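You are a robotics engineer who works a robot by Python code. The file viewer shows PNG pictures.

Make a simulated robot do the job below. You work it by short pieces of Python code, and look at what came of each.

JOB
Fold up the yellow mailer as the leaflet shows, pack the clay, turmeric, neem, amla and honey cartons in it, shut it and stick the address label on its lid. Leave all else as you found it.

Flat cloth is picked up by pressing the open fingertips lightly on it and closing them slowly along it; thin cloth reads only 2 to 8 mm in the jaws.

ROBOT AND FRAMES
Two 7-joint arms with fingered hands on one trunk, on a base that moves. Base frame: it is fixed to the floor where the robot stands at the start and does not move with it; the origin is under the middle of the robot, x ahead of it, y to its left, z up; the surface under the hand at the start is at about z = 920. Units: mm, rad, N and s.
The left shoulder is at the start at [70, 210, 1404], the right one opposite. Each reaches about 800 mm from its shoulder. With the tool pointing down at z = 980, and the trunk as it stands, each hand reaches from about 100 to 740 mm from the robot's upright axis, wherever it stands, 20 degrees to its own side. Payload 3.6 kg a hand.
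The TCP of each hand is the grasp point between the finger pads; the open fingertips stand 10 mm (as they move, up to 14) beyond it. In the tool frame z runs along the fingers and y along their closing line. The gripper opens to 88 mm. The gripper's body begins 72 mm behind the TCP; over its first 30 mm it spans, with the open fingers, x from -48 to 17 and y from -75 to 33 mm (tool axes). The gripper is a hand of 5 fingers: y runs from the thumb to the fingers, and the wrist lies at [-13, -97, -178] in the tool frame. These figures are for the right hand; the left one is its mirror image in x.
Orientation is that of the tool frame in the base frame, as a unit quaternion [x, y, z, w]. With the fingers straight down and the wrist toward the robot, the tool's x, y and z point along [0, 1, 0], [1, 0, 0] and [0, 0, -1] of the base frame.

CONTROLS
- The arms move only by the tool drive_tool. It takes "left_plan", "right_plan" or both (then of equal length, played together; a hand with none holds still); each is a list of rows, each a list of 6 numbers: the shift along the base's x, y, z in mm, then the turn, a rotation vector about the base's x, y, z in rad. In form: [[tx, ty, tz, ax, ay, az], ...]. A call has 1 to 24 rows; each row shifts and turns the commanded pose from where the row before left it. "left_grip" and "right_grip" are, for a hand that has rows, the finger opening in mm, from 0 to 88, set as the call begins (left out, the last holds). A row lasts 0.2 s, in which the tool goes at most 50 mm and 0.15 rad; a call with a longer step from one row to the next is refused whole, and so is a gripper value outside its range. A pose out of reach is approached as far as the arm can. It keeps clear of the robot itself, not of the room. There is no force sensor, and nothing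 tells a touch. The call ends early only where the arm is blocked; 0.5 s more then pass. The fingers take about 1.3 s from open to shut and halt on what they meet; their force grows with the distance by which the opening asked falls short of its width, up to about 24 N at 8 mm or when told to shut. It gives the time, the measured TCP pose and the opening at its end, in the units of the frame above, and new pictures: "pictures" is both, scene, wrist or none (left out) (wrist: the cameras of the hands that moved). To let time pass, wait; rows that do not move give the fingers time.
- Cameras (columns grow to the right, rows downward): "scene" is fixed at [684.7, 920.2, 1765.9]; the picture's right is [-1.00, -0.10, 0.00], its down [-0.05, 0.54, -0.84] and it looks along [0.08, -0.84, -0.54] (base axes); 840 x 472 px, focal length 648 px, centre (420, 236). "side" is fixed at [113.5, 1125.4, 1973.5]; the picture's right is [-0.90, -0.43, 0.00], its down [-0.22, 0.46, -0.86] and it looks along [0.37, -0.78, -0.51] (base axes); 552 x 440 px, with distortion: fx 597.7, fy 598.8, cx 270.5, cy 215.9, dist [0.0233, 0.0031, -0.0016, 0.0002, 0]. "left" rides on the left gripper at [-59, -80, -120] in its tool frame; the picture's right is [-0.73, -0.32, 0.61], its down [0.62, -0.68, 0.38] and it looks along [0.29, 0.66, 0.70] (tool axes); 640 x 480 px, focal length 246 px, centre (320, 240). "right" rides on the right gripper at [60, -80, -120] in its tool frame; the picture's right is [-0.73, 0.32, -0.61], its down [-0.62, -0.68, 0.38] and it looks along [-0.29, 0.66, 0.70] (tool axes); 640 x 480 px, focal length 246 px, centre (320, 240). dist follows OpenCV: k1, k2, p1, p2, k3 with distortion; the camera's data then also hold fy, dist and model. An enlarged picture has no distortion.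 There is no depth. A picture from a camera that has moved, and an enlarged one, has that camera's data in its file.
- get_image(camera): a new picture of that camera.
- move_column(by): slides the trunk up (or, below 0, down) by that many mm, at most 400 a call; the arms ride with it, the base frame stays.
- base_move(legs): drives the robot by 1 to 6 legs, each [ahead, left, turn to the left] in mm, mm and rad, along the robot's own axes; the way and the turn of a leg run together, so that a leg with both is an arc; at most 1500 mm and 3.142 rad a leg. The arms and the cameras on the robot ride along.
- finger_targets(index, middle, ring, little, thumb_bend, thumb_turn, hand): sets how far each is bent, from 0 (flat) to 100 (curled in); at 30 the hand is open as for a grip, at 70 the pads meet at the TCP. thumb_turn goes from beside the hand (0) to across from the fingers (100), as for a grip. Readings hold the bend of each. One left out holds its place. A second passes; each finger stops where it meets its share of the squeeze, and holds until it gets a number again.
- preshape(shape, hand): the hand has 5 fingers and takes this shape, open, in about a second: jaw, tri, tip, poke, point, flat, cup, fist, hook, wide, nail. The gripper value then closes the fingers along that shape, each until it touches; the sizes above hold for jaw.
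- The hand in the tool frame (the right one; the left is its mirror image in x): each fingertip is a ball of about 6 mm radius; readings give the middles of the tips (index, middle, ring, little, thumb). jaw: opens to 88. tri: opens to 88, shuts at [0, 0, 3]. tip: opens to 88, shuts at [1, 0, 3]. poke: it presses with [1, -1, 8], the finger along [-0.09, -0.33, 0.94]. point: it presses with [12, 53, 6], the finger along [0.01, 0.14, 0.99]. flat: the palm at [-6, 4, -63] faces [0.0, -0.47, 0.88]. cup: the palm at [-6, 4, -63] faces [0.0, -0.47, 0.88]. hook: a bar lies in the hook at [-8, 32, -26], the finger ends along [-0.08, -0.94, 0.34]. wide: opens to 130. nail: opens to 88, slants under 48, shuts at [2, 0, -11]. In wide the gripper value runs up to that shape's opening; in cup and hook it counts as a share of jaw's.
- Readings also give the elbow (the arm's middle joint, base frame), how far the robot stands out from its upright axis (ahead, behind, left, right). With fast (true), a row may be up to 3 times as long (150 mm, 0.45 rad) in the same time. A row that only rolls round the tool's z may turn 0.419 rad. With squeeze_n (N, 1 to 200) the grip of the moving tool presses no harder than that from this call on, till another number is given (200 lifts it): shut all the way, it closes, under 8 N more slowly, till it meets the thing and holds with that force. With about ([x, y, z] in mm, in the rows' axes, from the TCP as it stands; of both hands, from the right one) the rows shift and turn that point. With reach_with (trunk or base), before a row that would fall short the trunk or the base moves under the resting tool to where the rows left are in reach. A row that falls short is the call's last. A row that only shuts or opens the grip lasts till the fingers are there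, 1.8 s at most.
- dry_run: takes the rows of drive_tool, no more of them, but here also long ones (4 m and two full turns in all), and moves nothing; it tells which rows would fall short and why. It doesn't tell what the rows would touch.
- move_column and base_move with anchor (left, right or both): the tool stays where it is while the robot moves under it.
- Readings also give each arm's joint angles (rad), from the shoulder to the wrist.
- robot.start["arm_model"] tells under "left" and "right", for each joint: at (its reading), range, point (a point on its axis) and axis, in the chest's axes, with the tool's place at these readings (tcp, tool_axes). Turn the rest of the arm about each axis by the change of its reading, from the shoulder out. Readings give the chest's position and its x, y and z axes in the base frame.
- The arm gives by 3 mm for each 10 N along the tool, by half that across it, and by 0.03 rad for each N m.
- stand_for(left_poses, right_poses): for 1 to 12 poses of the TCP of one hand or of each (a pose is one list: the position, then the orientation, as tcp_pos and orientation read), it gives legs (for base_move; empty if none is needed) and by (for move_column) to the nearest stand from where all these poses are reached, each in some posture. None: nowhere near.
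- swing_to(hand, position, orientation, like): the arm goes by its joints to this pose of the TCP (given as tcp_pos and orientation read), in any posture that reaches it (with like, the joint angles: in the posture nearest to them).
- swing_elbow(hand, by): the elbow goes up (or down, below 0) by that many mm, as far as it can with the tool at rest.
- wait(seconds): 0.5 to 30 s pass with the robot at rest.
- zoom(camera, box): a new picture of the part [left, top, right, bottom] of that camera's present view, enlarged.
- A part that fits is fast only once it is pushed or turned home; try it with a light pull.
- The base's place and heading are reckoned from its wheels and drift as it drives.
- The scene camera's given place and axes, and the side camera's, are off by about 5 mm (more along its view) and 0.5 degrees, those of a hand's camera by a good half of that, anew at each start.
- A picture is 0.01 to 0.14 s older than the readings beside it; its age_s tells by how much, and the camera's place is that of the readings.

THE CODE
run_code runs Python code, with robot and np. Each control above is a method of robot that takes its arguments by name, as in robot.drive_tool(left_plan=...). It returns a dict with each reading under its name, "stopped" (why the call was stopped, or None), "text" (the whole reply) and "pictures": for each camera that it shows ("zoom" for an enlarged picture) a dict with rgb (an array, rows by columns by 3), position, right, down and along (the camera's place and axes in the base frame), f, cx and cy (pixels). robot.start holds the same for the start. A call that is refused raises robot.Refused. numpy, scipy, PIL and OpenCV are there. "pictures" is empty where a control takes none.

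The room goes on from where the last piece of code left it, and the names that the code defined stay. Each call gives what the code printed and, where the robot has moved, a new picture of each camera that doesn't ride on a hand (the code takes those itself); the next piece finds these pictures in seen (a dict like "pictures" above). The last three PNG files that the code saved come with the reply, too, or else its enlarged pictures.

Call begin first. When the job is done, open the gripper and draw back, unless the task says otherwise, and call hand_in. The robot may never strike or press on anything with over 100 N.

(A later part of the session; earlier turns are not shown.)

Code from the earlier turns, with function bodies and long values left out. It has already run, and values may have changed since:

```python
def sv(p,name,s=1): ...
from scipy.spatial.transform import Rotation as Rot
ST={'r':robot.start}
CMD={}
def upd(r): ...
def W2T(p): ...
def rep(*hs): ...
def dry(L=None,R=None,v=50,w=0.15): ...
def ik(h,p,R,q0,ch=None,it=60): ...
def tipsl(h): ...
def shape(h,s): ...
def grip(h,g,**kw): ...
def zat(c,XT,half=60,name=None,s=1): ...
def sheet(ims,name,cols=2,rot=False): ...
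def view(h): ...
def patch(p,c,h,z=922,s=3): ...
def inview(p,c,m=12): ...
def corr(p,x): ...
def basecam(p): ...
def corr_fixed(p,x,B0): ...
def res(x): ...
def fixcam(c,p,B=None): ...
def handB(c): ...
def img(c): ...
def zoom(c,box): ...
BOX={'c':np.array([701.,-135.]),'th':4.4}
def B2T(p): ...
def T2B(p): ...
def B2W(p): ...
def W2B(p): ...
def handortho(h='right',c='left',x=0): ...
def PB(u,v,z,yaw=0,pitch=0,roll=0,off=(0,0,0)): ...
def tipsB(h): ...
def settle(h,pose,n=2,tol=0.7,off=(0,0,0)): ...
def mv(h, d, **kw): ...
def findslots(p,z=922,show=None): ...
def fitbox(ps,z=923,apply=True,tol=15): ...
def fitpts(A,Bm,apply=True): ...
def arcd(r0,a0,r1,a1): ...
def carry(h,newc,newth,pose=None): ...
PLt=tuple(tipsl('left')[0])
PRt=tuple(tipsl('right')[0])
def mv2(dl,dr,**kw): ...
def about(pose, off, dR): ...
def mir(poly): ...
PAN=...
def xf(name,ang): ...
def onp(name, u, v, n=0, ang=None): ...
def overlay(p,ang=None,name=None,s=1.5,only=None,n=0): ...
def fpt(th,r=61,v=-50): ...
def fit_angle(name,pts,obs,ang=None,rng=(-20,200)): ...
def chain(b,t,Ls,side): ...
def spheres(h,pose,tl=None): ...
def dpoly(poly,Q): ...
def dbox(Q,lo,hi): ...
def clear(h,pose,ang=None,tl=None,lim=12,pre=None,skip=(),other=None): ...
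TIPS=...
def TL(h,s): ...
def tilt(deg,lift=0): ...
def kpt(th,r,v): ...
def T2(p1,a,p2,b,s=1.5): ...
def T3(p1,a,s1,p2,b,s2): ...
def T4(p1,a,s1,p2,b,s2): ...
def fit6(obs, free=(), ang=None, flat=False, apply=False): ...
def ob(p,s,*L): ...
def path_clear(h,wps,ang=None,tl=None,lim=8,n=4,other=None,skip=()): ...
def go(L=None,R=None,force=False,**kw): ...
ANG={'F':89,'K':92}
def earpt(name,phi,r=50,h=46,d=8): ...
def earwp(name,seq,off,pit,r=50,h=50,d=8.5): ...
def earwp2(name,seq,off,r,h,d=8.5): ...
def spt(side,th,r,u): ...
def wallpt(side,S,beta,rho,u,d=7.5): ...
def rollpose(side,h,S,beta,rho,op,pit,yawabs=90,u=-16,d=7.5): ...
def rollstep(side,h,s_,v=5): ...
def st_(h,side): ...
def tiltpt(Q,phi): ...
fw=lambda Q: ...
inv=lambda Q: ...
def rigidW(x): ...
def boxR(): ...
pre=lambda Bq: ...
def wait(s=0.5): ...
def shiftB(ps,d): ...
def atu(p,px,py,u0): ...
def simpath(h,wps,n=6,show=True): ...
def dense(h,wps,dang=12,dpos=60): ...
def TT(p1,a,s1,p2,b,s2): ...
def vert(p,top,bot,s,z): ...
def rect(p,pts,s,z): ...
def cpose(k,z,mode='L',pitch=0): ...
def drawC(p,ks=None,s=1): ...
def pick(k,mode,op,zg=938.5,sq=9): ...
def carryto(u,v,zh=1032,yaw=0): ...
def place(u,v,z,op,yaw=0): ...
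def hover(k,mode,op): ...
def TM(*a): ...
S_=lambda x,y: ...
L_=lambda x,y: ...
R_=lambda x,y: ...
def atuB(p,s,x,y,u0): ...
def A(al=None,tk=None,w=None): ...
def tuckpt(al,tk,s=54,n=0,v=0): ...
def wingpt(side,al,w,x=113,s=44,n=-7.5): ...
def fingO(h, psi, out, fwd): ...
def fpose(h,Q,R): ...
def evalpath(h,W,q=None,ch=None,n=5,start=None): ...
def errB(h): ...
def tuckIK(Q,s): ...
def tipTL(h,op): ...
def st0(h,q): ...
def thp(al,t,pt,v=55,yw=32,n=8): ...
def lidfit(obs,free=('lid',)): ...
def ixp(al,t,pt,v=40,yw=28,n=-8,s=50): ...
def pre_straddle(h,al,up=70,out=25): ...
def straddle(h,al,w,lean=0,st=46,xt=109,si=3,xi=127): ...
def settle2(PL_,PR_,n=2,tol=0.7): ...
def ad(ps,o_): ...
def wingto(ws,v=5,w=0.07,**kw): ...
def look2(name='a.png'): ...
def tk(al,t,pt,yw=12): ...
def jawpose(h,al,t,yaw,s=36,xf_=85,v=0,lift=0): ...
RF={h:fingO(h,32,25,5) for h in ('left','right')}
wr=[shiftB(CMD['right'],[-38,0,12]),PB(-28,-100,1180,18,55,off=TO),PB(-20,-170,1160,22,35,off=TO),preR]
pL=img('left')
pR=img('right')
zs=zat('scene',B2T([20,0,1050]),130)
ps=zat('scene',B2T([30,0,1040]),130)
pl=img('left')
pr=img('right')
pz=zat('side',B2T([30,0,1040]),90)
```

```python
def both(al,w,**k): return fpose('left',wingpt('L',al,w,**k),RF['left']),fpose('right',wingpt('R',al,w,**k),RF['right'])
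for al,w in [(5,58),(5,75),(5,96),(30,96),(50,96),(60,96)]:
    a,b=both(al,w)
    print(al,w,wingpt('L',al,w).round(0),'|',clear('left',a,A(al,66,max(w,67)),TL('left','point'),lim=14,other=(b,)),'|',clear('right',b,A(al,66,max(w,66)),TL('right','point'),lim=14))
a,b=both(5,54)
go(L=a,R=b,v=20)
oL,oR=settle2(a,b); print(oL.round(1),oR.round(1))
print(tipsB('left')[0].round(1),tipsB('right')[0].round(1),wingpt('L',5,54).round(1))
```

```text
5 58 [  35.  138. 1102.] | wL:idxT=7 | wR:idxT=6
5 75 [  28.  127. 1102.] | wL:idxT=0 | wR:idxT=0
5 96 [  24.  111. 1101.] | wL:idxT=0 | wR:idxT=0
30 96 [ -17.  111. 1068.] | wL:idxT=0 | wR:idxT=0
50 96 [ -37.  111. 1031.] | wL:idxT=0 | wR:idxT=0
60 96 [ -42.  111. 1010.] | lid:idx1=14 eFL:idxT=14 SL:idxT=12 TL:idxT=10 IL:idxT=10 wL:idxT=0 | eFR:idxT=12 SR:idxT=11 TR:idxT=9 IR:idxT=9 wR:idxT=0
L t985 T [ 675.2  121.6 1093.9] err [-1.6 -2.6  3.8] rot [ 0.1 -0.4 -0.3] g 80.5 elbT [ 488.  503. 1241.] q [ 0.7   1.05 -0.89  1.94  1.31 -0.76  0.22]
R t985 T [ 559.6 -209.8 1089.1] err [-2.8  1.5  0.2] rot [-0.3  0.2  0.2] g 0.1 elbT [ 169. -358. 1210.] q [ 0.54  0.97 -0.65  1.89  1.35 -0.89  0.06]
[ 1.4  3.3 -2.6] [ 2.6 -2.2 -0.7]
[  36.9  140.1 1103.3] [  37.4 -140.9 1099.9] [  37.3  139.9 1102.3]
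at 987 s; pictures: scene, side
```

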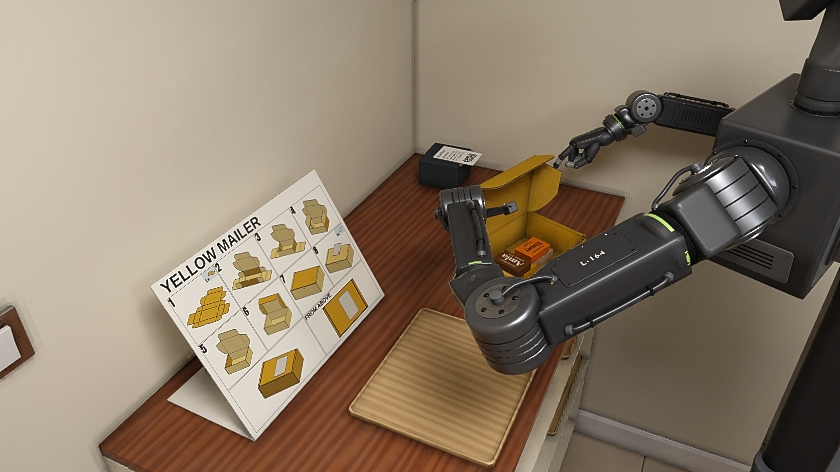

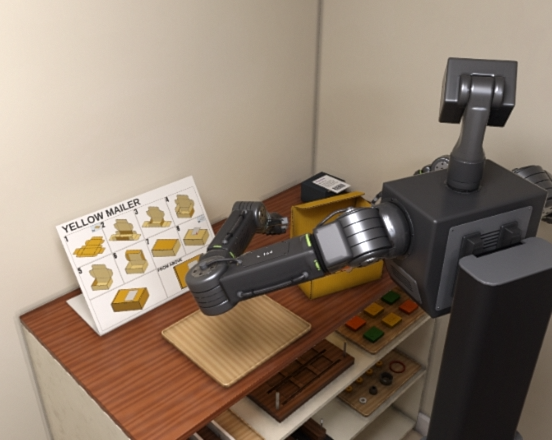

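```python
def run2(seq,v=8,**k):
    Ls=[];Rs=[]
    for al,w in seq:
        a,b=both(al,w,**k); Ls.append(ad(a,oL)); Rs.append(ad(b,oR))
    go(L=Ls,R=Rs,v=v,quiet=True)
    print('L',tipsB('left')[0].round(1),'want',wingpt('L',*seq[-1],**k).round(1),' R',tipsB('right')[0].round(1))
def look2(name='b.png',s=1.3,ang=None,only=None):
    global pl,pr
    pl=img('left'); pr=img('right')
    sheet([overlay(pl,ang,s=s,only=only),overlay(pr,ang,s=s,only=only)],name)
run2([(5,66),(6,80),(7,92),(8,96)],v=5)
look2(ang=A(8,66,96),only=['lid','tuck','wL','wR','TL','TR','F'])
```

```text
L [  18.6  113.6 1097.3] want [  18.4  110.9 1098.2]  R [  20.1 -114.1 1096.6]
at 989 s; pictures: scene, side, b.png
```

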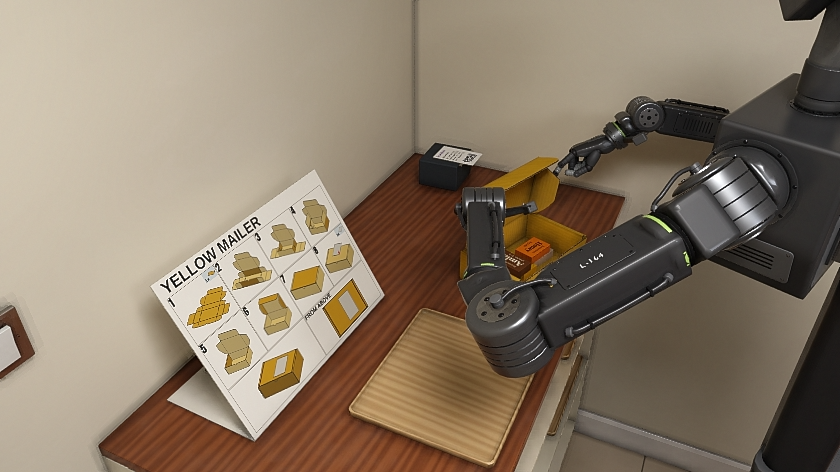

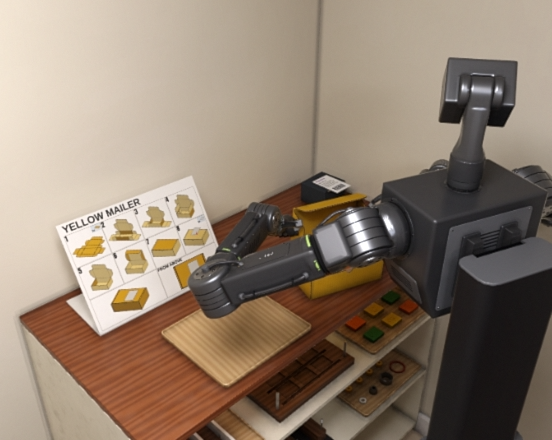

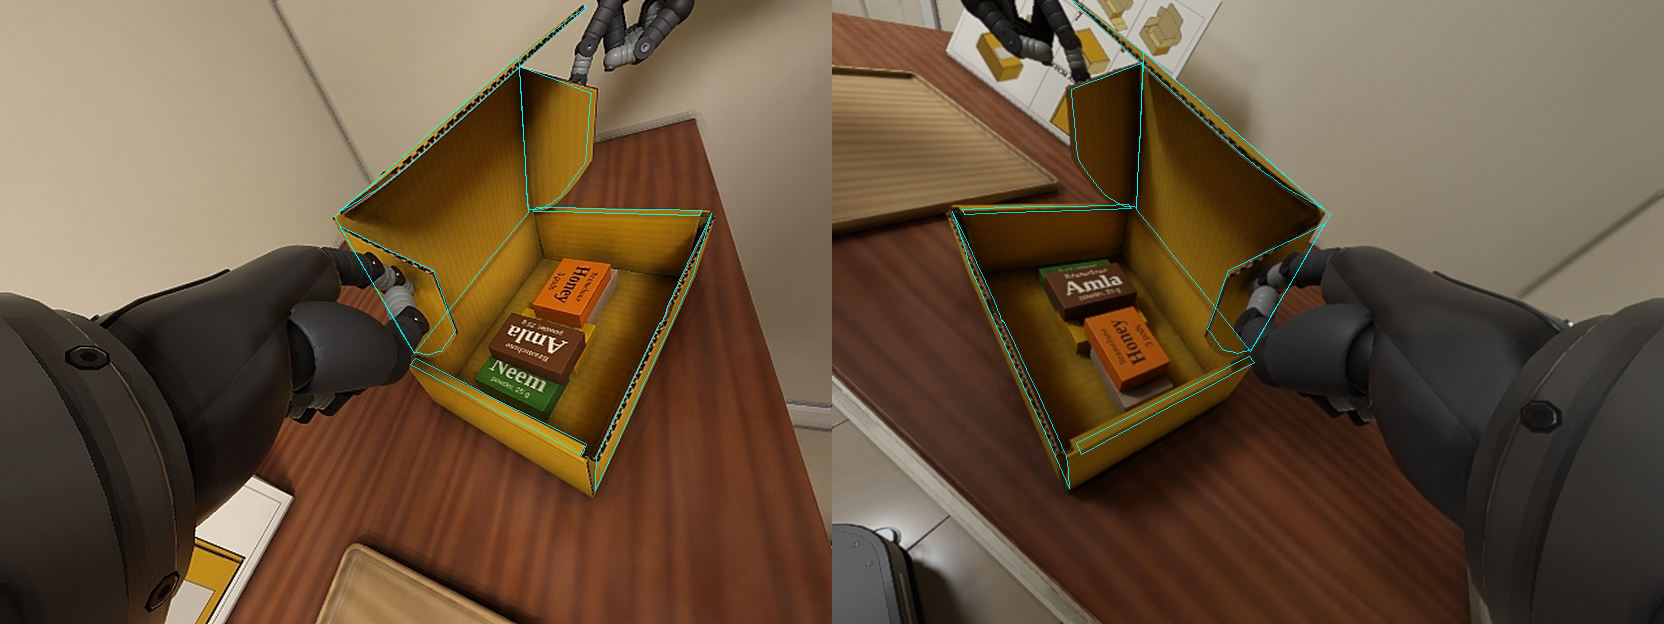

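```python
dB=lambda d:B2W(d)-B2W([0,0,0])
oL=oL+dB([0,-2.5,0.5]); oR=oR+dB([-1,2.5,1])
run2([(10,97),(15,97),(20,97),(25,97)],v=6)
look2(ang=A(25,66,97),only=['lid','tuck','wL','wR','TL','TR','F'])
```

```text
L [ -10.6  108.6 1077.2] want [  -9.9  110.1 1076.1]  R [ -10.5 -107.5 1076.3]
at 991 s; pictures: scene, side, b.png
```

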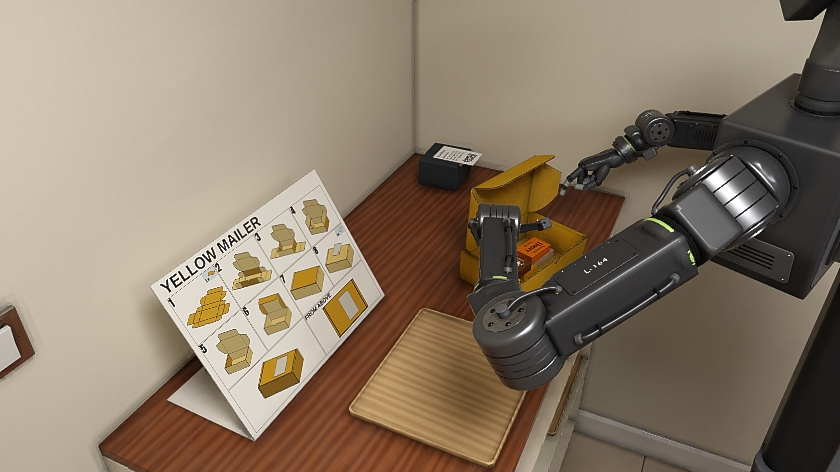

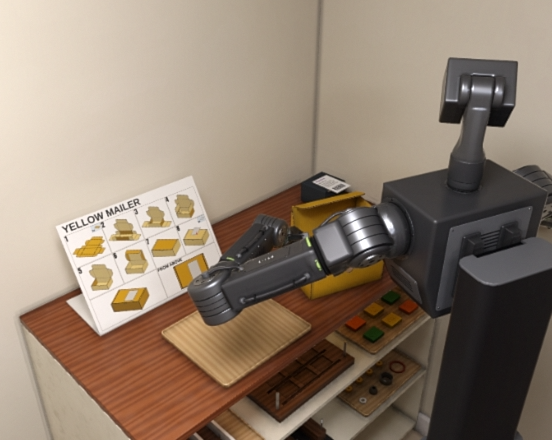

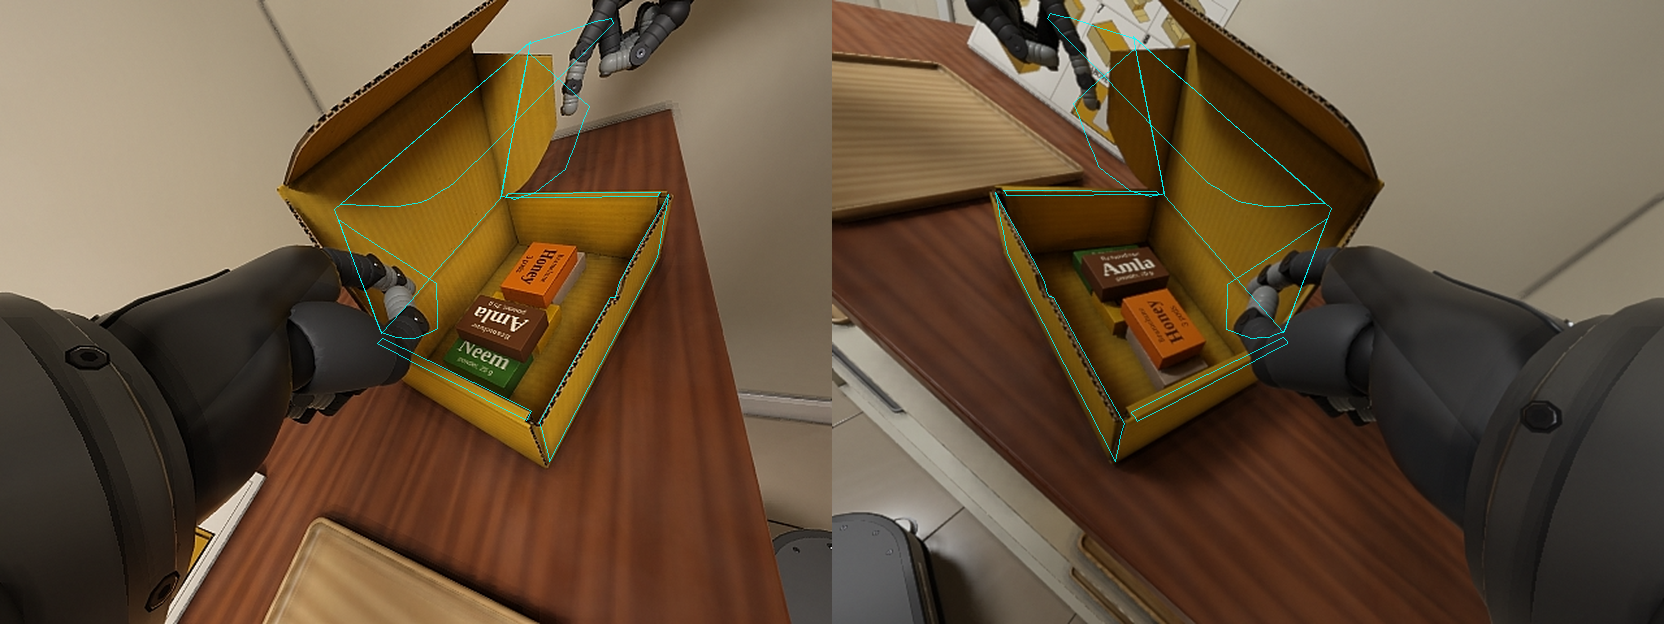

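```python
go(L=[shiftB(CMD['left'],[-10,10,0]),shiftB(CMD['left'],[-10,65,25])],R=[shiftB(CMD['right'],[-10,-10,0]),shiftB(CMD['right'],[-10,-65,25])],v=15)
look2(ang=A(4,66,68),only=['lid','tuck','wL','wR','TL','TR','F'])
print(TIPS)
print(robot.start['arm_model']['left'])
```

```text
L t993 T [ 632.5  174.8 1090.2] err [-0.9 -2.4  3.4] rot [ 0.  -0.2 -0.2] g 80.6 elbT [ 448.  553. 1281.] q [ 0.56  1.3  -0.87  2.12  1.38 -0.6   0.2 ]
R t993 T [ 498.3 -224.5 1088.7] err [-1.6  0.   0.8] rot [-0.2  0.1  0.2] g 80.8 elbT [ 106. -375. 1255.] q [ 0.35  1.21 -0.57  2.05  1.47 -0.74  0.02]
{'flat': [[10, 79, -18], [-8.5, 87, -13], [-27, 78, -15], [-47, 57, -24], [37, 46, -39]], 'jaw': [[5, 49, 2], [-9, 50, 3], [-23, 50, 0], [-36, 48, -16], [0, -50, 1]], 'jaw0': [[5, 6, 3], [-9, 6, 3], [-23, 6, 0], [-36, 8, -10], [0, -7, 3]], 'point': [[12, 53, 1], [-7.7, -6.7, -42.5], [-21, -8, -48], [-32, -8, -50], [15, 27, -22]], 'poke': [[2, 2.5, 2.2], [-8.4, -3.4, -37], [-21.6, -6.4, -43], [-32, -6.6, -47], [12, 2, -31]], 'nail': [[0.5, 29, -10.6], [-7, -2.6, -40], [-21.5, -6, -47], [-30, -7, -52], [1, -29, -11]], 'wide': [[5, 70, -12], [-9, 67, -8], [-25, 67, -12], [-41, 60, -26], [0, -67, -9]]}
{'at': [1.47847, 0.14242, -1.74795, 1.47882, 0.83566, -1.28247, 1.51756], 'range': [[-1.15192, 2.96706], [-0.40143, 2.56563], [-2.56563, 2.56563], [0.03491, 2.51327], [-2.86234, 2.86234], [-1.41372, 1.41372], [-3.00197, 3.00197]], 'point': [[67.1, 144.5, 0.1], [67.1, 212.4, 0.0], [157.8, 225.5, -8.3], [373.1, 227.5, -32.9], [421.3, 145.0, -53.1], [463.5, -44.6, -91.5], [496.7, -44.7, -135.3]], 'axis': [[0.0, -1.0, 0.0015], [0.0901, 0.0015, 0.9959], [-0.9858, -0.1418, 0.0894], [-0.1136, 0.1729, -0.9784], [-0.2133, 0.9575, 0.194], [-0.7959, -0.0551, -0.6029], [-0.6038, 0.0009, 0.7971]], 'slides': [False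, False, False, False, False, False, False], 'tcp': [560.8, -57.5, -269.1], 'tool_axes': [[-0.0009, 1.0, -0.0019], [1.0, 0.0009, 0.0025], [0.0025, -0.0019, -1.0]]}
at 993 s; pictures: scene, side, b.png
```

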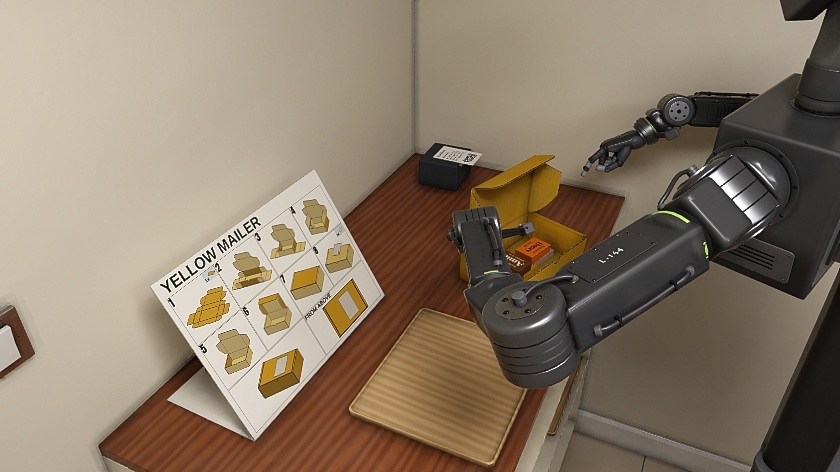

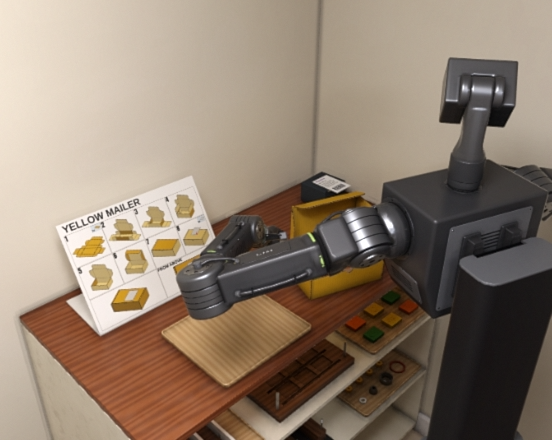

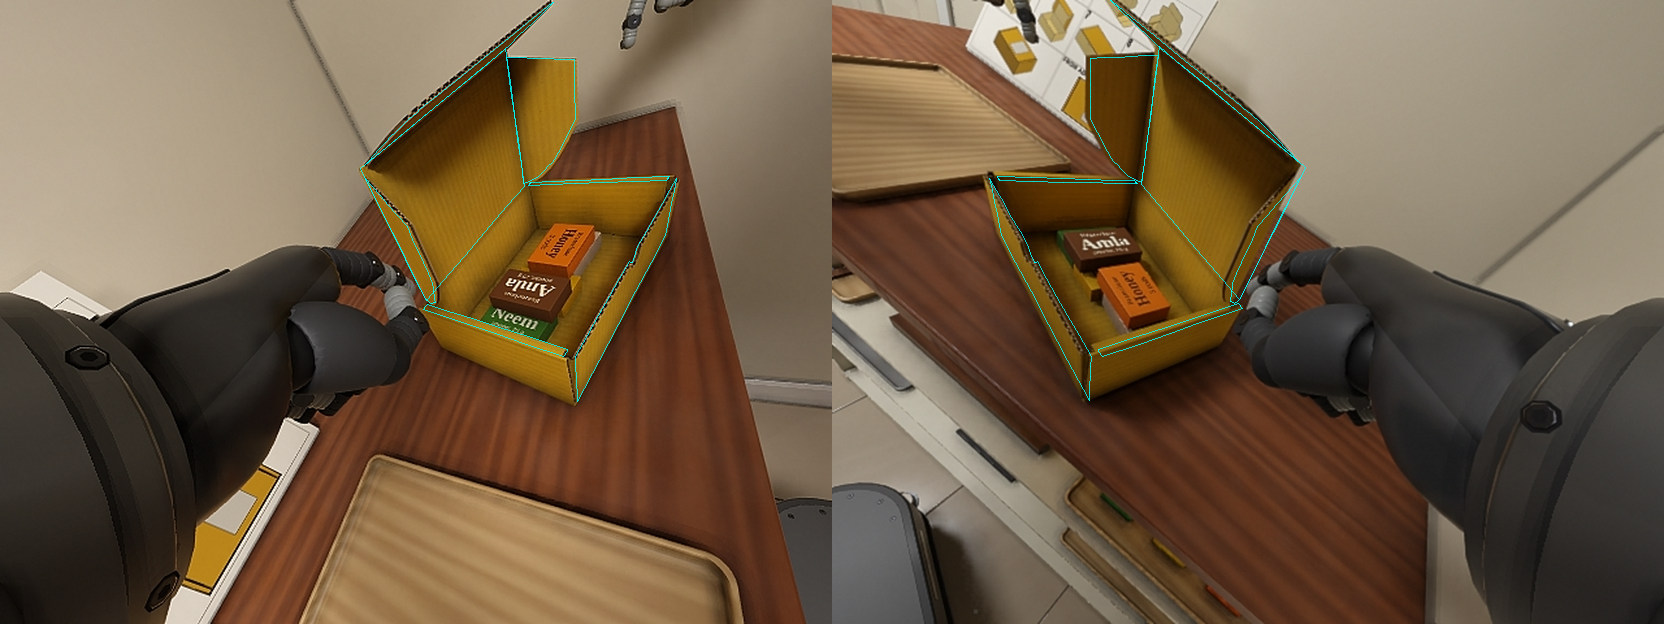

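```python
ANG.update(lid=5,wL=70,wR=70)
def corner(h,al,w,lean,t=68,st=16,vI=84,xT=113,sT=42,up=0):
    side='L' if h=='left' else 'R'; sg=1 if h=='left' else -1
    I=onp('tuck',298+st,sg*vI,-7.5-up,A(al,t)); T=wingpt(side,al,w,xT,sT)
    y=I-T; d=np.linalg.norm(y); y/=d
    z=np.array([0,-sg,0.]); z-=z@y*y; z/=np.linalg.norm(z); z=Rot.from_rotvec(y*np.radians(lean)*sg).apply(z)
    R=boxR()*Rot.from_matrix(np.c_[np.cross(y,z),y,z]); return (B2W((T+I)/2)-R.apply([0,0,3]),R),d-11
q0=np.array(ST['r']['left_joint angles'])
def ikpath(h,p0,p1,q,n=12,ch=None):
    for s in np.arange(1,n+1)/n:
        q,e,pts=ik(h,p0[0]+(p1[0]-p0[0])*s,Rot.from_rotvec((p1[1]*p0[1].inv()).as_rotvec()*s)*p0[1],q,ch)
    return q,e,pts
for lean in (-60,-40,-20,0,20,40,60):
    q=q0; last=CMD['left']
    for al in (4,25,50):
        ps,op=corner('left',al,96,lean); q,e,pts=ikpath('left',last,ps,q); last=ps
        print(lean,al,'op%.0f e%.0f'%(op,e),q.round(1),'wrB',W2B(pts[5]).round(0),'elT',W2T(pts[3]).round(0),clear('left',ps,A(al,68,96),tipTL('left',op),lim=7))
```

```text
-60 4 op53 e181 [ 0.5  0.2 -0.3  1.2  2.5 -1.4 -0.5] wrB [  20.  214. 1092.] elT [ 458.  302. 1107.] lid:mid2=-5 tuck:idxT=0 wL:mid2=-2
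-60 25 op53 e193 [ 0.6  0.4 -0.7  1.4  2.5 -1.4 -0.9] wrB [   8.  209. 1120.] elT [ 482.  352. 1130.] lid:mid2=-5 tuck:idxT=0 wL:mid2=-2
-60 50 op53 e159 [ 0.8  0.6 -1.2  1.4  2.5 -1.4 -1.5] wrB [   2.  201. 1128.] elT [ 527.  383. 1189.] lid:mid2=-5 tuck:idxT=0 wL:mid2=-2
-40 4 op53 e132 [ 0.6  0.3 -0.5  1.2  2.5 -1.3 -0.8] wrB [  30.  245. 1106.] elT [ 480.  334. 1125.] lid:mid2=-6 tuck:idxT=0 wL:mid2=-6
-40 25 op53 e135 [ 0.6  0.5 -0.7  1.3  2.5 -1.3 -1.1] wrB [  10.  241. 1122.] elT [ 487.  372. 1139.] lid:mid2=-6 tuck:idxT=0 wL:mid2=-6
-40 50 op53 e110 [ 0.7  0.6 -1.   1.4  2.5 -1.3 -1.7] wrB [  -4.  237. 1119.] elT [ 508.  402. 1173.] lid:mid2=-6 tuck:idxT=0 wL:mid2=-6
-20 4 op53 e44 [ 0.8  0.5 -0.9  0.9  2.8 -1.4 -1.2] wrB [  58.  283. 1101.] elT [ 528.  355. 1180.] lid:mid1=-1 tuck:idxT=0 wL:thumbT=-0
-20 25 op53 e38 [ 0.8  0.6 -1.   1.1  2.8 -1.4 -1.6] wrB [  33.  282. 1100.] elT [ 522.  386. 1183.] lid:mid1=-1 tuck:idxT=0 wL:thumbT=-0
-20 50 op53 e27 [ 0.8  0.7 -1.2  1.2  2.8 -1.4 -2.1] wrB [   8.  282. 1082.] elT [ 523.  407. 1195.] lid:mid1=-1 tuck:idxT=0 wL:thumbT=-0
0 4 op53 e0 [ 0.7  0.5 -0.6  1.1  2.5 -1.3 -1.2] wrB [  47.  302. 1112.] elT [ 505.  360. 1153.] lid:mid1=7 tuck:idxT=0 wL:thumbT=-0
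0 25 op53 e0 [ 0.5  0.5 -0.5  1.2  2.4 -1.3 -1.6] wrB [   6.  302. 1093.] elT [ 472.  384. 1129.] lid:mid1=7 tuck:idxT=0 wL:thumbT=-0
0 50 op53 e0 [ 0.4  0.5 -0.5  1.3  2.4 -1.4 -2.1] wrB [ -29.  302. 1053.] elT [ 446.  401. 1117.] lid:mid1=7 tuck:idxT=0 wL:thumbT=-0
20 4 op53 e0 [ 0.5  0.6 -0.5  1.5  2.3 -0.9 -1.2] wrB [ -10.  296. 1138.] elT [ 468.  409. 1136.] tuck:idxT=0 wL:thumbT=-1
20 25 op53 e0 [ 0.2  0.5 -0.3  1.6  2.3 -1.  -1.7] wrB [ -56.  296. 1097.] elT [ 417.  413. 1103.] tuck:idxT=0 wL:thumbT=-1
20 50 op53 e0 [ 0.1  0.4 -0.2  1.5  2.3 -1.2 -2.2] wrB [ -88.  296. 1030.] elT [ 375.  395. 1080.] tuck:idxT=0 wL:thumbT=-1
40 4 op53 e0 [ 0.3  0.7 -0.5  1.8  2.  -0.4 -1.1] wrB [ -65.  271. 1154.] elT [ 441.  442. 1132.] tuck:idxT=-0 wL:thumbT=-1
40 25 op53 e0 [ 0.   0.4 -0.2  1.8  2.2 -0.7 -1.8] wrB [-114.  271. 1092.] elT [ 353.  407. 1077.] tuck:idxT=-0 wL:thumbT=-1
40 50 op53 e0 [-0.1  0.2 -0.   1.6  2.3 -1.2 -2.5] wrB [-138.  271. 1001.] elT [ 309.  360. 1057.] tuck:idxT=-0 wL:thumbT=-1 tray:wr6=-16
60 4 op53 e0 [ 0.3  0.7 -0.6  2.   0.3 -0.2  0.4] wrB [-113.  230. 1157.] elT [ 428.  455. 1132.] tuck:idxT=-0 wL:thumbT=-1
60 25 op53 e0 [-0.   0.6 -0.5  1.9  0.1  0.3  0.1] wrB [-159.  230. 1078.] elT [ 352.  446. 1093.] tuck:idxT=-0 wL:thumbT=-1
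60 50 op53 e0 [-0.1  0.4 -0.4  1.5 -0.1  1.  -0.2] wrB [-173.  230.  969.] elT [ 323.  410. 1072.] tuck:idxT=-0 wL:thumbT=-1 table:wr6=-11 tray:wr6=-48
at 993 s; pictures: none, as the robot has not moved
```

```python
shape('left','tip'); grip('left',53); wait(0.5); print(tipsl('left').round(1))
LT=tipsl('left').copy()
def corner(h,al,w,lean,t=68,st=16,vI=84,xT=113,sT=42,up=0):
    side='L'; sg=1
    I=onp('tuck',298+st,sg*vI,-7.5-up,A(al,t)); T=wingpt(side,al,w,xT,sT)
    y=I-T; d=np.linalg.norm(y); y/=d
    z=np.array([0,-sg,0.]); z-=z@y*y; z/=np.linalg.norm(z); z=Rot.from_rotvec(y*np.radians(lean)*sg).apply(z)
    yl=LT[0]-LT[4]; dl=np.linalg.norm(yl); yl/=dl; zl=np.array([0,0,1.]); zl-=zl@yl*yl; zl/=np.linalg.norm(zl)
    R=boxR()*Rot.from_matrix(np.c_[np.cross(y,z),y,z]@np.c_[np.cross(yl,zl),yl,zl].T); return (B2W(T)-R.apply(LT[4]),R),d-dl
ln=lambda al:np.interp(al,[4,50],[22,12])
c0,dd=corner('left',4,96,ln(4)); print(dd)
WL=[shiftB(c0,[0,75,25]),shiftB(c0,[0,34,6])]
path_clear('left',WL,A(4,66,70),lim=15)
simpath('left',WL+[corner('left',al,96,ln(al))[0] for al in (4,25,50)])
print(dry(L=dense('left',WL+[corner('left',al,96,ln(al))[0] for al in (4,25,50)],25,120)))
cL=corner('left',48,90,ln(48))[0]
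q=np.array(ST['r']['right_joint angles']); last=CMD['right']
for al,t in [(48,66),(55,70),(60,80),(62,92),(64,102),(68,100),(72,98)]:
    ps,op,pit=jawpose('right',al,t,28); q,e,pts=ikpath('right',last,ps,q); last=ps
    print(al,t,'op%.0f pit%.0f e%.0f'%(op,pit,e),q.round(2),'wrB',W2B(pts[5]).round(0),'elT',W2T(pts[3]).round(0),clear('right',ps,A(al,t,90),TL('right',op),lim=10,other=(cL,)))
```

```text
[[  0.5  31.    4.5]
 [  6.9  -3.3 -40.1]
 [ 21.4  -5.9 -46.2]
 [ 30.5  -6.6 -52.3]
 [  0.1 -33.4   2.6]]
0.06465460218751673
0  | e0.1 q[ 0.46  0.76 -0.45  1.46  2.5  -0.92 -1.29] elb[ 469.  455. 1163.] wr[ 724.  311. 1161.]
1 1.00[tuck:idxT=12 wL:thumbT=12] | e0.1 q[ 0.44  0.66 -0.46  1.47  2.41 -0.86 -1.29] elb[ 465.  431. 1145.] wr[ 710.  273. 1142.]
e0.3 [ 0.45  0.75 -0.44  1.46  2.48 -0.93 -1.28] [ 468.  453. 1162.] [ 724.  311. 1161.]
e0.3 [ 0.45  0.68 -0.49  1.47  2.44 -0.85 -1.3 ] [ 466.  434. 1148.] [ 710.  273. 1142.]
e0.3 [ 0.46  0.62 -0.53  1.49  2.4  -0.79 -1.3 ] [ 467.  418. 1140.] [ 700.  240. 1136.]
e0.3 [ 0.28  0.55 -0.39  1.51  2.44 -1.   -1.72] [ 428.  416. 1111.] [ 671.  254. 1092.]
e0.3 [ 0.22  0.47 -0.34  1.38  2.41 -1.31 -2.2 ] [ 407.  401. 1094.] [ 658.  261. 1036.]
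every row is in reach
left fingertips at the last pose, as now bent (base frame): [[575.0, -155.0, 1092.0], [612.0, -114.0, 1077.0], [626.0, -114.0, 1082.0], [636.0, -113.0, 1087.0], [607.0, -147.0, 1036.0]]
{'stopped': None, 'text': 'every row is in reach\nleft fingertips at the last pose, as now bent (base frame): [[575.0, -155.0, 1092.0], [612.0, -114.0, 1077.0], [626.0, -114.0, 1082.0], [636.0, -113.0, 1087.0], [607.0, -147.0, 1036.0]]', 'every row is in reach': '', 'left fingertips at the last pose, as now bent (base frame)': [[575.0, -155.0, 1092.0], [612.0, -114.0, 1077.0], [626.0, -114.0, 1082.0], [636.0, -113.0, 1087.0], [607.0, -147.0, 1036.0]], 'pictures': {}}
48 66 op93 pit-17 e0 [ 1.22  0.35 -1.42  1.7   0.99 -1.39  0.82] wrB [ -55.   -6. 1271.] elT [ 379. -256. 1262.] lid:idxT=-2 tuck:thumbT=1
55 70 op93 pit-9 e0 [ 1.16  0.41 -1.45  1.82  0.82 -1.31  0.92] wrB [ -86.  -18. 1250.] elT [ 362. -270. 1248.] lid:idxT=-1 tuck:thumbT=1
60 80 op89 pit-2 e0 [ 1.1   0.46 -1.48  1.91  0.63 -1.23  1.  ] wrB [-110.  -30. 1227.] elT [ 345. -280. 1233.] lid:idxT=-1 tuck:thumbT=1
62 92 op83 pit3 e0 [ 1.06  0.5  -1.49  1.95  0.5  -1.18  1.04] wrB [-123.  -39. 1212.] elT [ 332. -286. 1224.] lid:idxT=-1 tuck:thumbT=1
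64 102 op77 pit7 e0 [ 1.02  0.53 -1.5   1.97  0.39 -1.13  1.08] wrB [-133.  -46. 1198.] elT [ 322. -290. 1215.] lid:idxT=-1 tuck:thumbT=0
68 100 op78 pit10 e0 [ 0.97  0.54 -1.51  1.99  0.28 -1.1   1.12] wrB [-144.  -50. 1183.] elT [ 312. -292. 1206.] lid:idxT=-1 tuck:thumbT=0
72 98 op79 pit13 e0 [ 0.93  0.55 -1.52  1.99  0.17 -1.06  1.16] wrB [-154.  -54. 1168.] elT [ 303. -292. 1197.] F:thumbT=10 lid:idxT=-1 tuck:thumbT=0
at 996 s; pictures: scene, side
```

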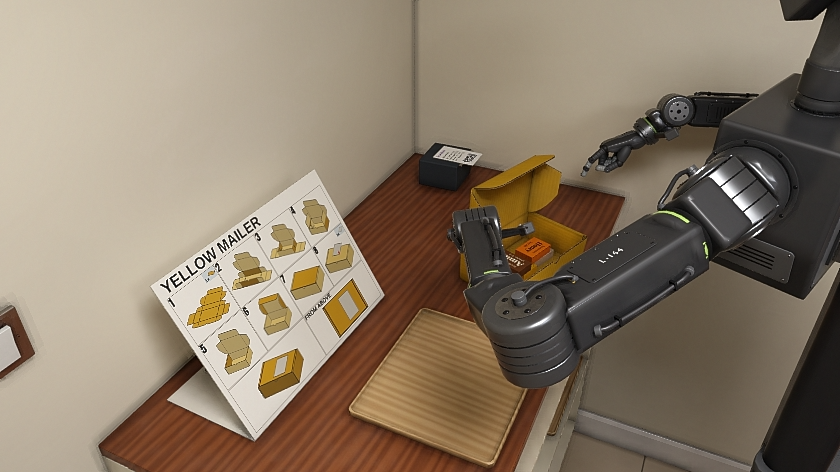

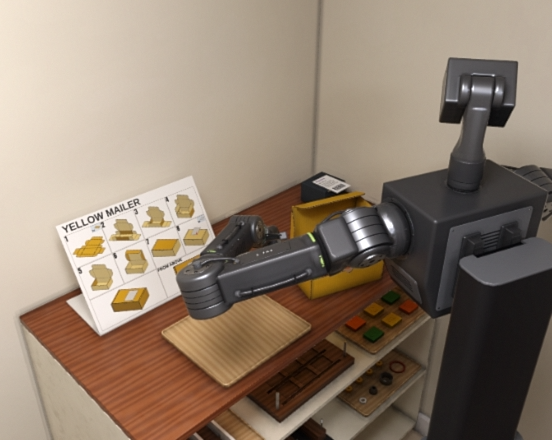

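```python
go(L=dense('left',WL[:1]),v=25)
b=fpose('right',wingpt('R',4,56,x=113,s=40),RF['right'])
go(L=WL[1],R=[shiftB(b,[0,-20,10]),b],v=15)
oL,oR=settle2(WL[1],b); print(oL.round(1),oR.round(1))
print(tipsB('left').round(1),tipsB('right')[0].round(1))
look2(ang=A(4,66,70),only=['lid','tuck','wL','wR','TL','TR','F'])
z=zat('scene',B2T([30,60,1080]),110); overlay(z,A(4,66,70),name='a.png',s=1.0,only=['lid','tuck','wL','wR'])
```

```text
L t998 T [ 712.6  105.9 1157.9] err [-2.9 -2.7  1.9] rot [-0.1 -0.4  0.1] g 53.6 elbT [ 463.  452. 1156.] q [ 0.42  0.74 -0.39  1.49  2.45 -0.93 -1.25]
L t1000 T [ 701.7   67.4 1139.6] err [-0.7 -2.5  2.6] rot [-0.  -0.4  0.2] g 53.6 elbT [ 462.  430. 1142.] q [ 0.42  0.66 -0.44  1.51  2.38 -0.86 -1.26]
R t1000 T [ 566.8 -210.9 1090.3] err [-0.6 -1.5  0.6] rot [-0.3  0.2  0.2] g 80.8 elbT [ 176. -358. 1209.] q [ 0.56  0.95 -0.65  1.87  1.35 -0.91  0.06]
[ 1.1  2.4 -2.1] [ 2.1  0.1 -1. ]
[[  54.3  118.5 1160.3]
 [  38.5  172.3 1152.3]
 [  49.4  183.5 1149.2]
 [  56.3  192.1 1149.1]
 [  27.6  145.5 1108.3]] [  40.4 -135.5 1102.2]
at 1001 s; pictures: scene, side, b.png, a.png
```

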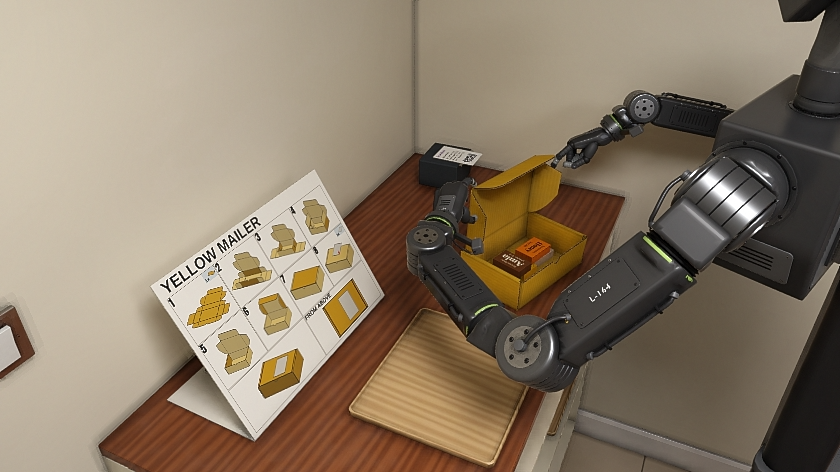

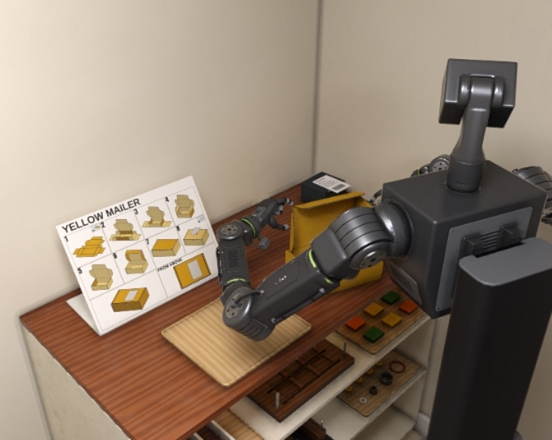

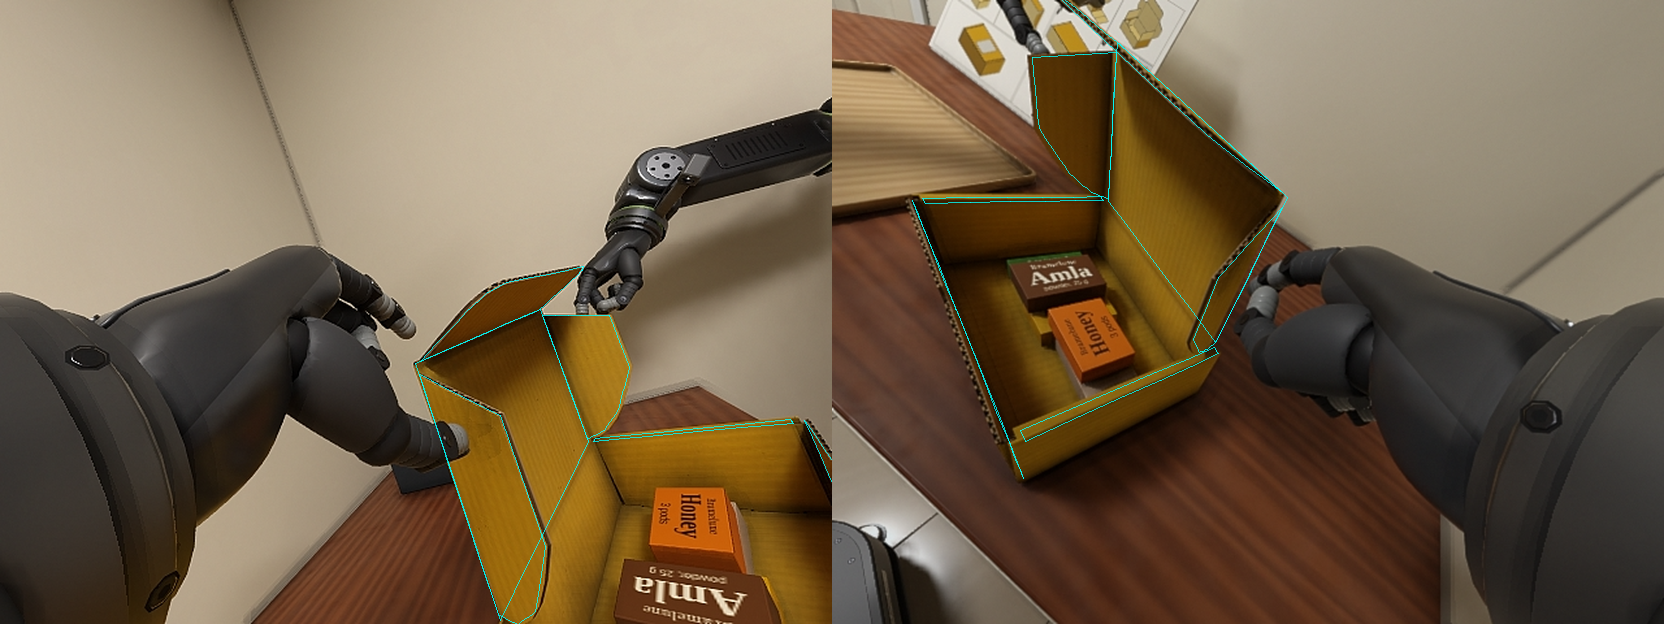

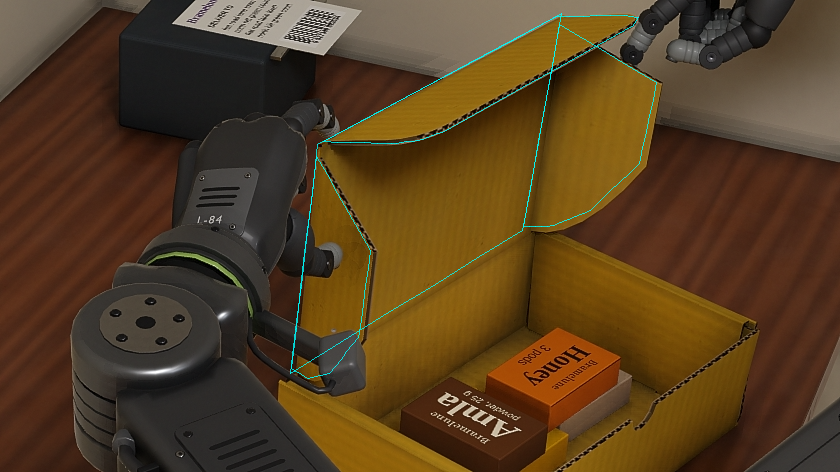

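```python
rp=lambda al,w,s=40:fpose('right',wingpt('R',al,w,x=113,s=s),RF['right'])
cp=lambda al,w,**k:corner('left',al,w,ln(al),**k)[0]
oL=oL+dB([0,-1.5,0]); oR=oR+dB([0,2,0.5])
go(L=[ad(shiftB(c0,[0,19,5]),oL),ad(shiftB(c0,[0,8,4]),oL),ad(shiftB(c0,[0,0,2]),oL),ad(cp(8,96),oL)],
   R=[ad(rp(4,70),oR),ad(rp(4,85),oR),ad(rp(5,96),oR),ad(rp(8,96),oR)],v=5,quiet=True)
def st2(al,w=96,t=68):
    print('idx',tipsB('left')[0].round(1),onp('tuck',314,84,-7.5,A(al,t)).round(1),'thumb',tipsB('left')[4].round(1),wingpt('L',al,w,113,42).round(1),'R',tipsB('right')[0].round(1),wingpt('R',al,w,113,40).round(1))
def view(al,w=96,t=68):
    o=['lid','tuck','wL','wR','TL','TR','F']
    look2(ang=A(al,t,w),only=o)
    z=zat('scene',B2T([10,30,1050]),100); overlay(z,A(al,t,w),name='a.png',s=1.0,only=o)
st2(8); view(8)
```

```text
idx [  44.3   82.7 1154.1] [  43.7   84.  1152.2] thumb [  21.7  108.5 1101.2] [  20.4  111.1 1098.5] R [  21.7 -109.5 1095.8] [  22.3 -111.3 1098.7]
at 1004 s; pictures: scene, side, b.png, a.png
```

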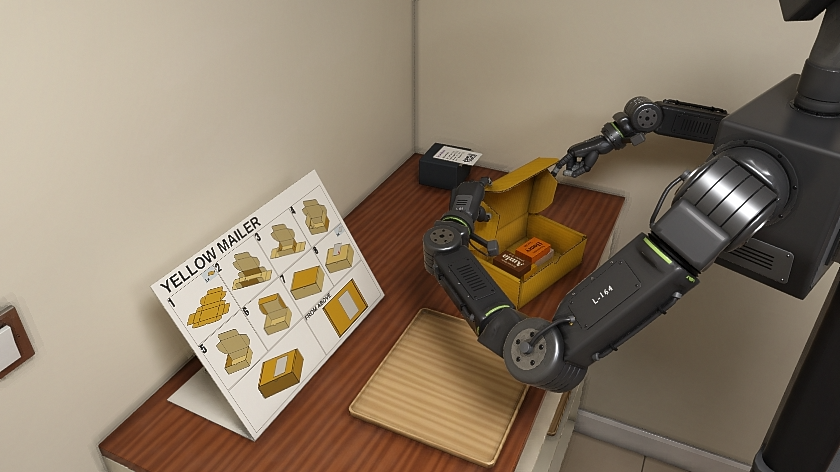

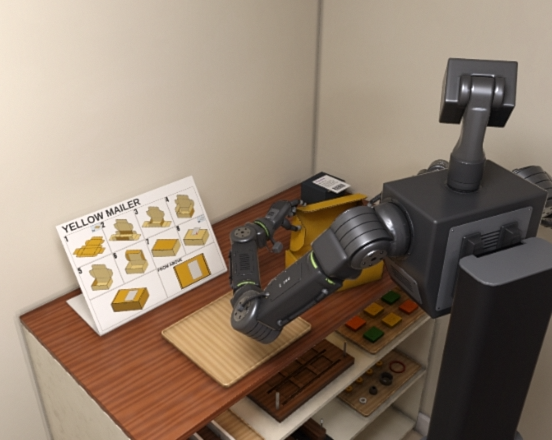

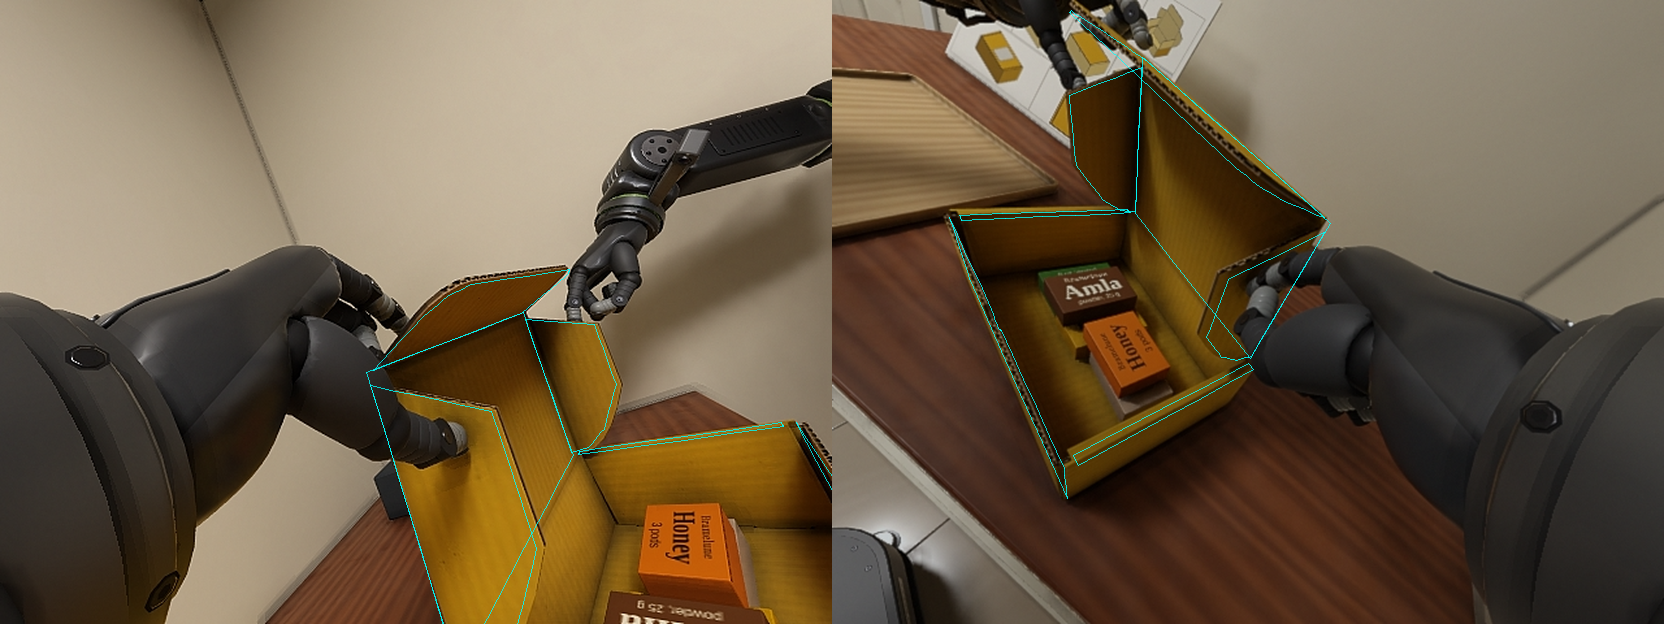

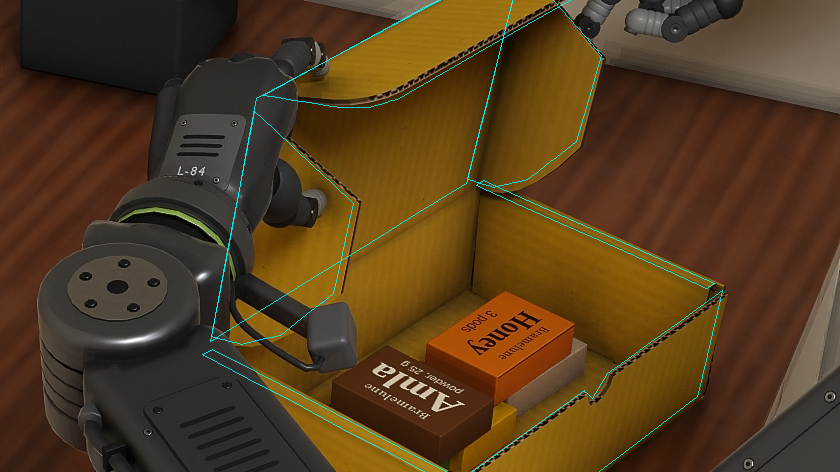

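```python
oL=oL+dB([-0.5,1.5,-1.5]); oR=oR+dB([0,-1.5,1.5])
def arc(als,w=96,v=5):
    go(L=[ad(cp(a,w),oL) for a in als],R=[ad(rp(a,w),oR) for a in als],v=v,quiet=True); st2(als[-1],w)
arc([12,16,19]); view(19)
```

```text
idx [  12.    84.2 1142.5] [  13.8   84.  1142.6] thumb [   0.7  109.3 1089.8] [   1.2  111.1 1085.5] R [   2.4 -109.5 1086.8] [   3.1 -111.3 1086.1]
at 1007 s; pictures: scene, side, b.png, a.png
```

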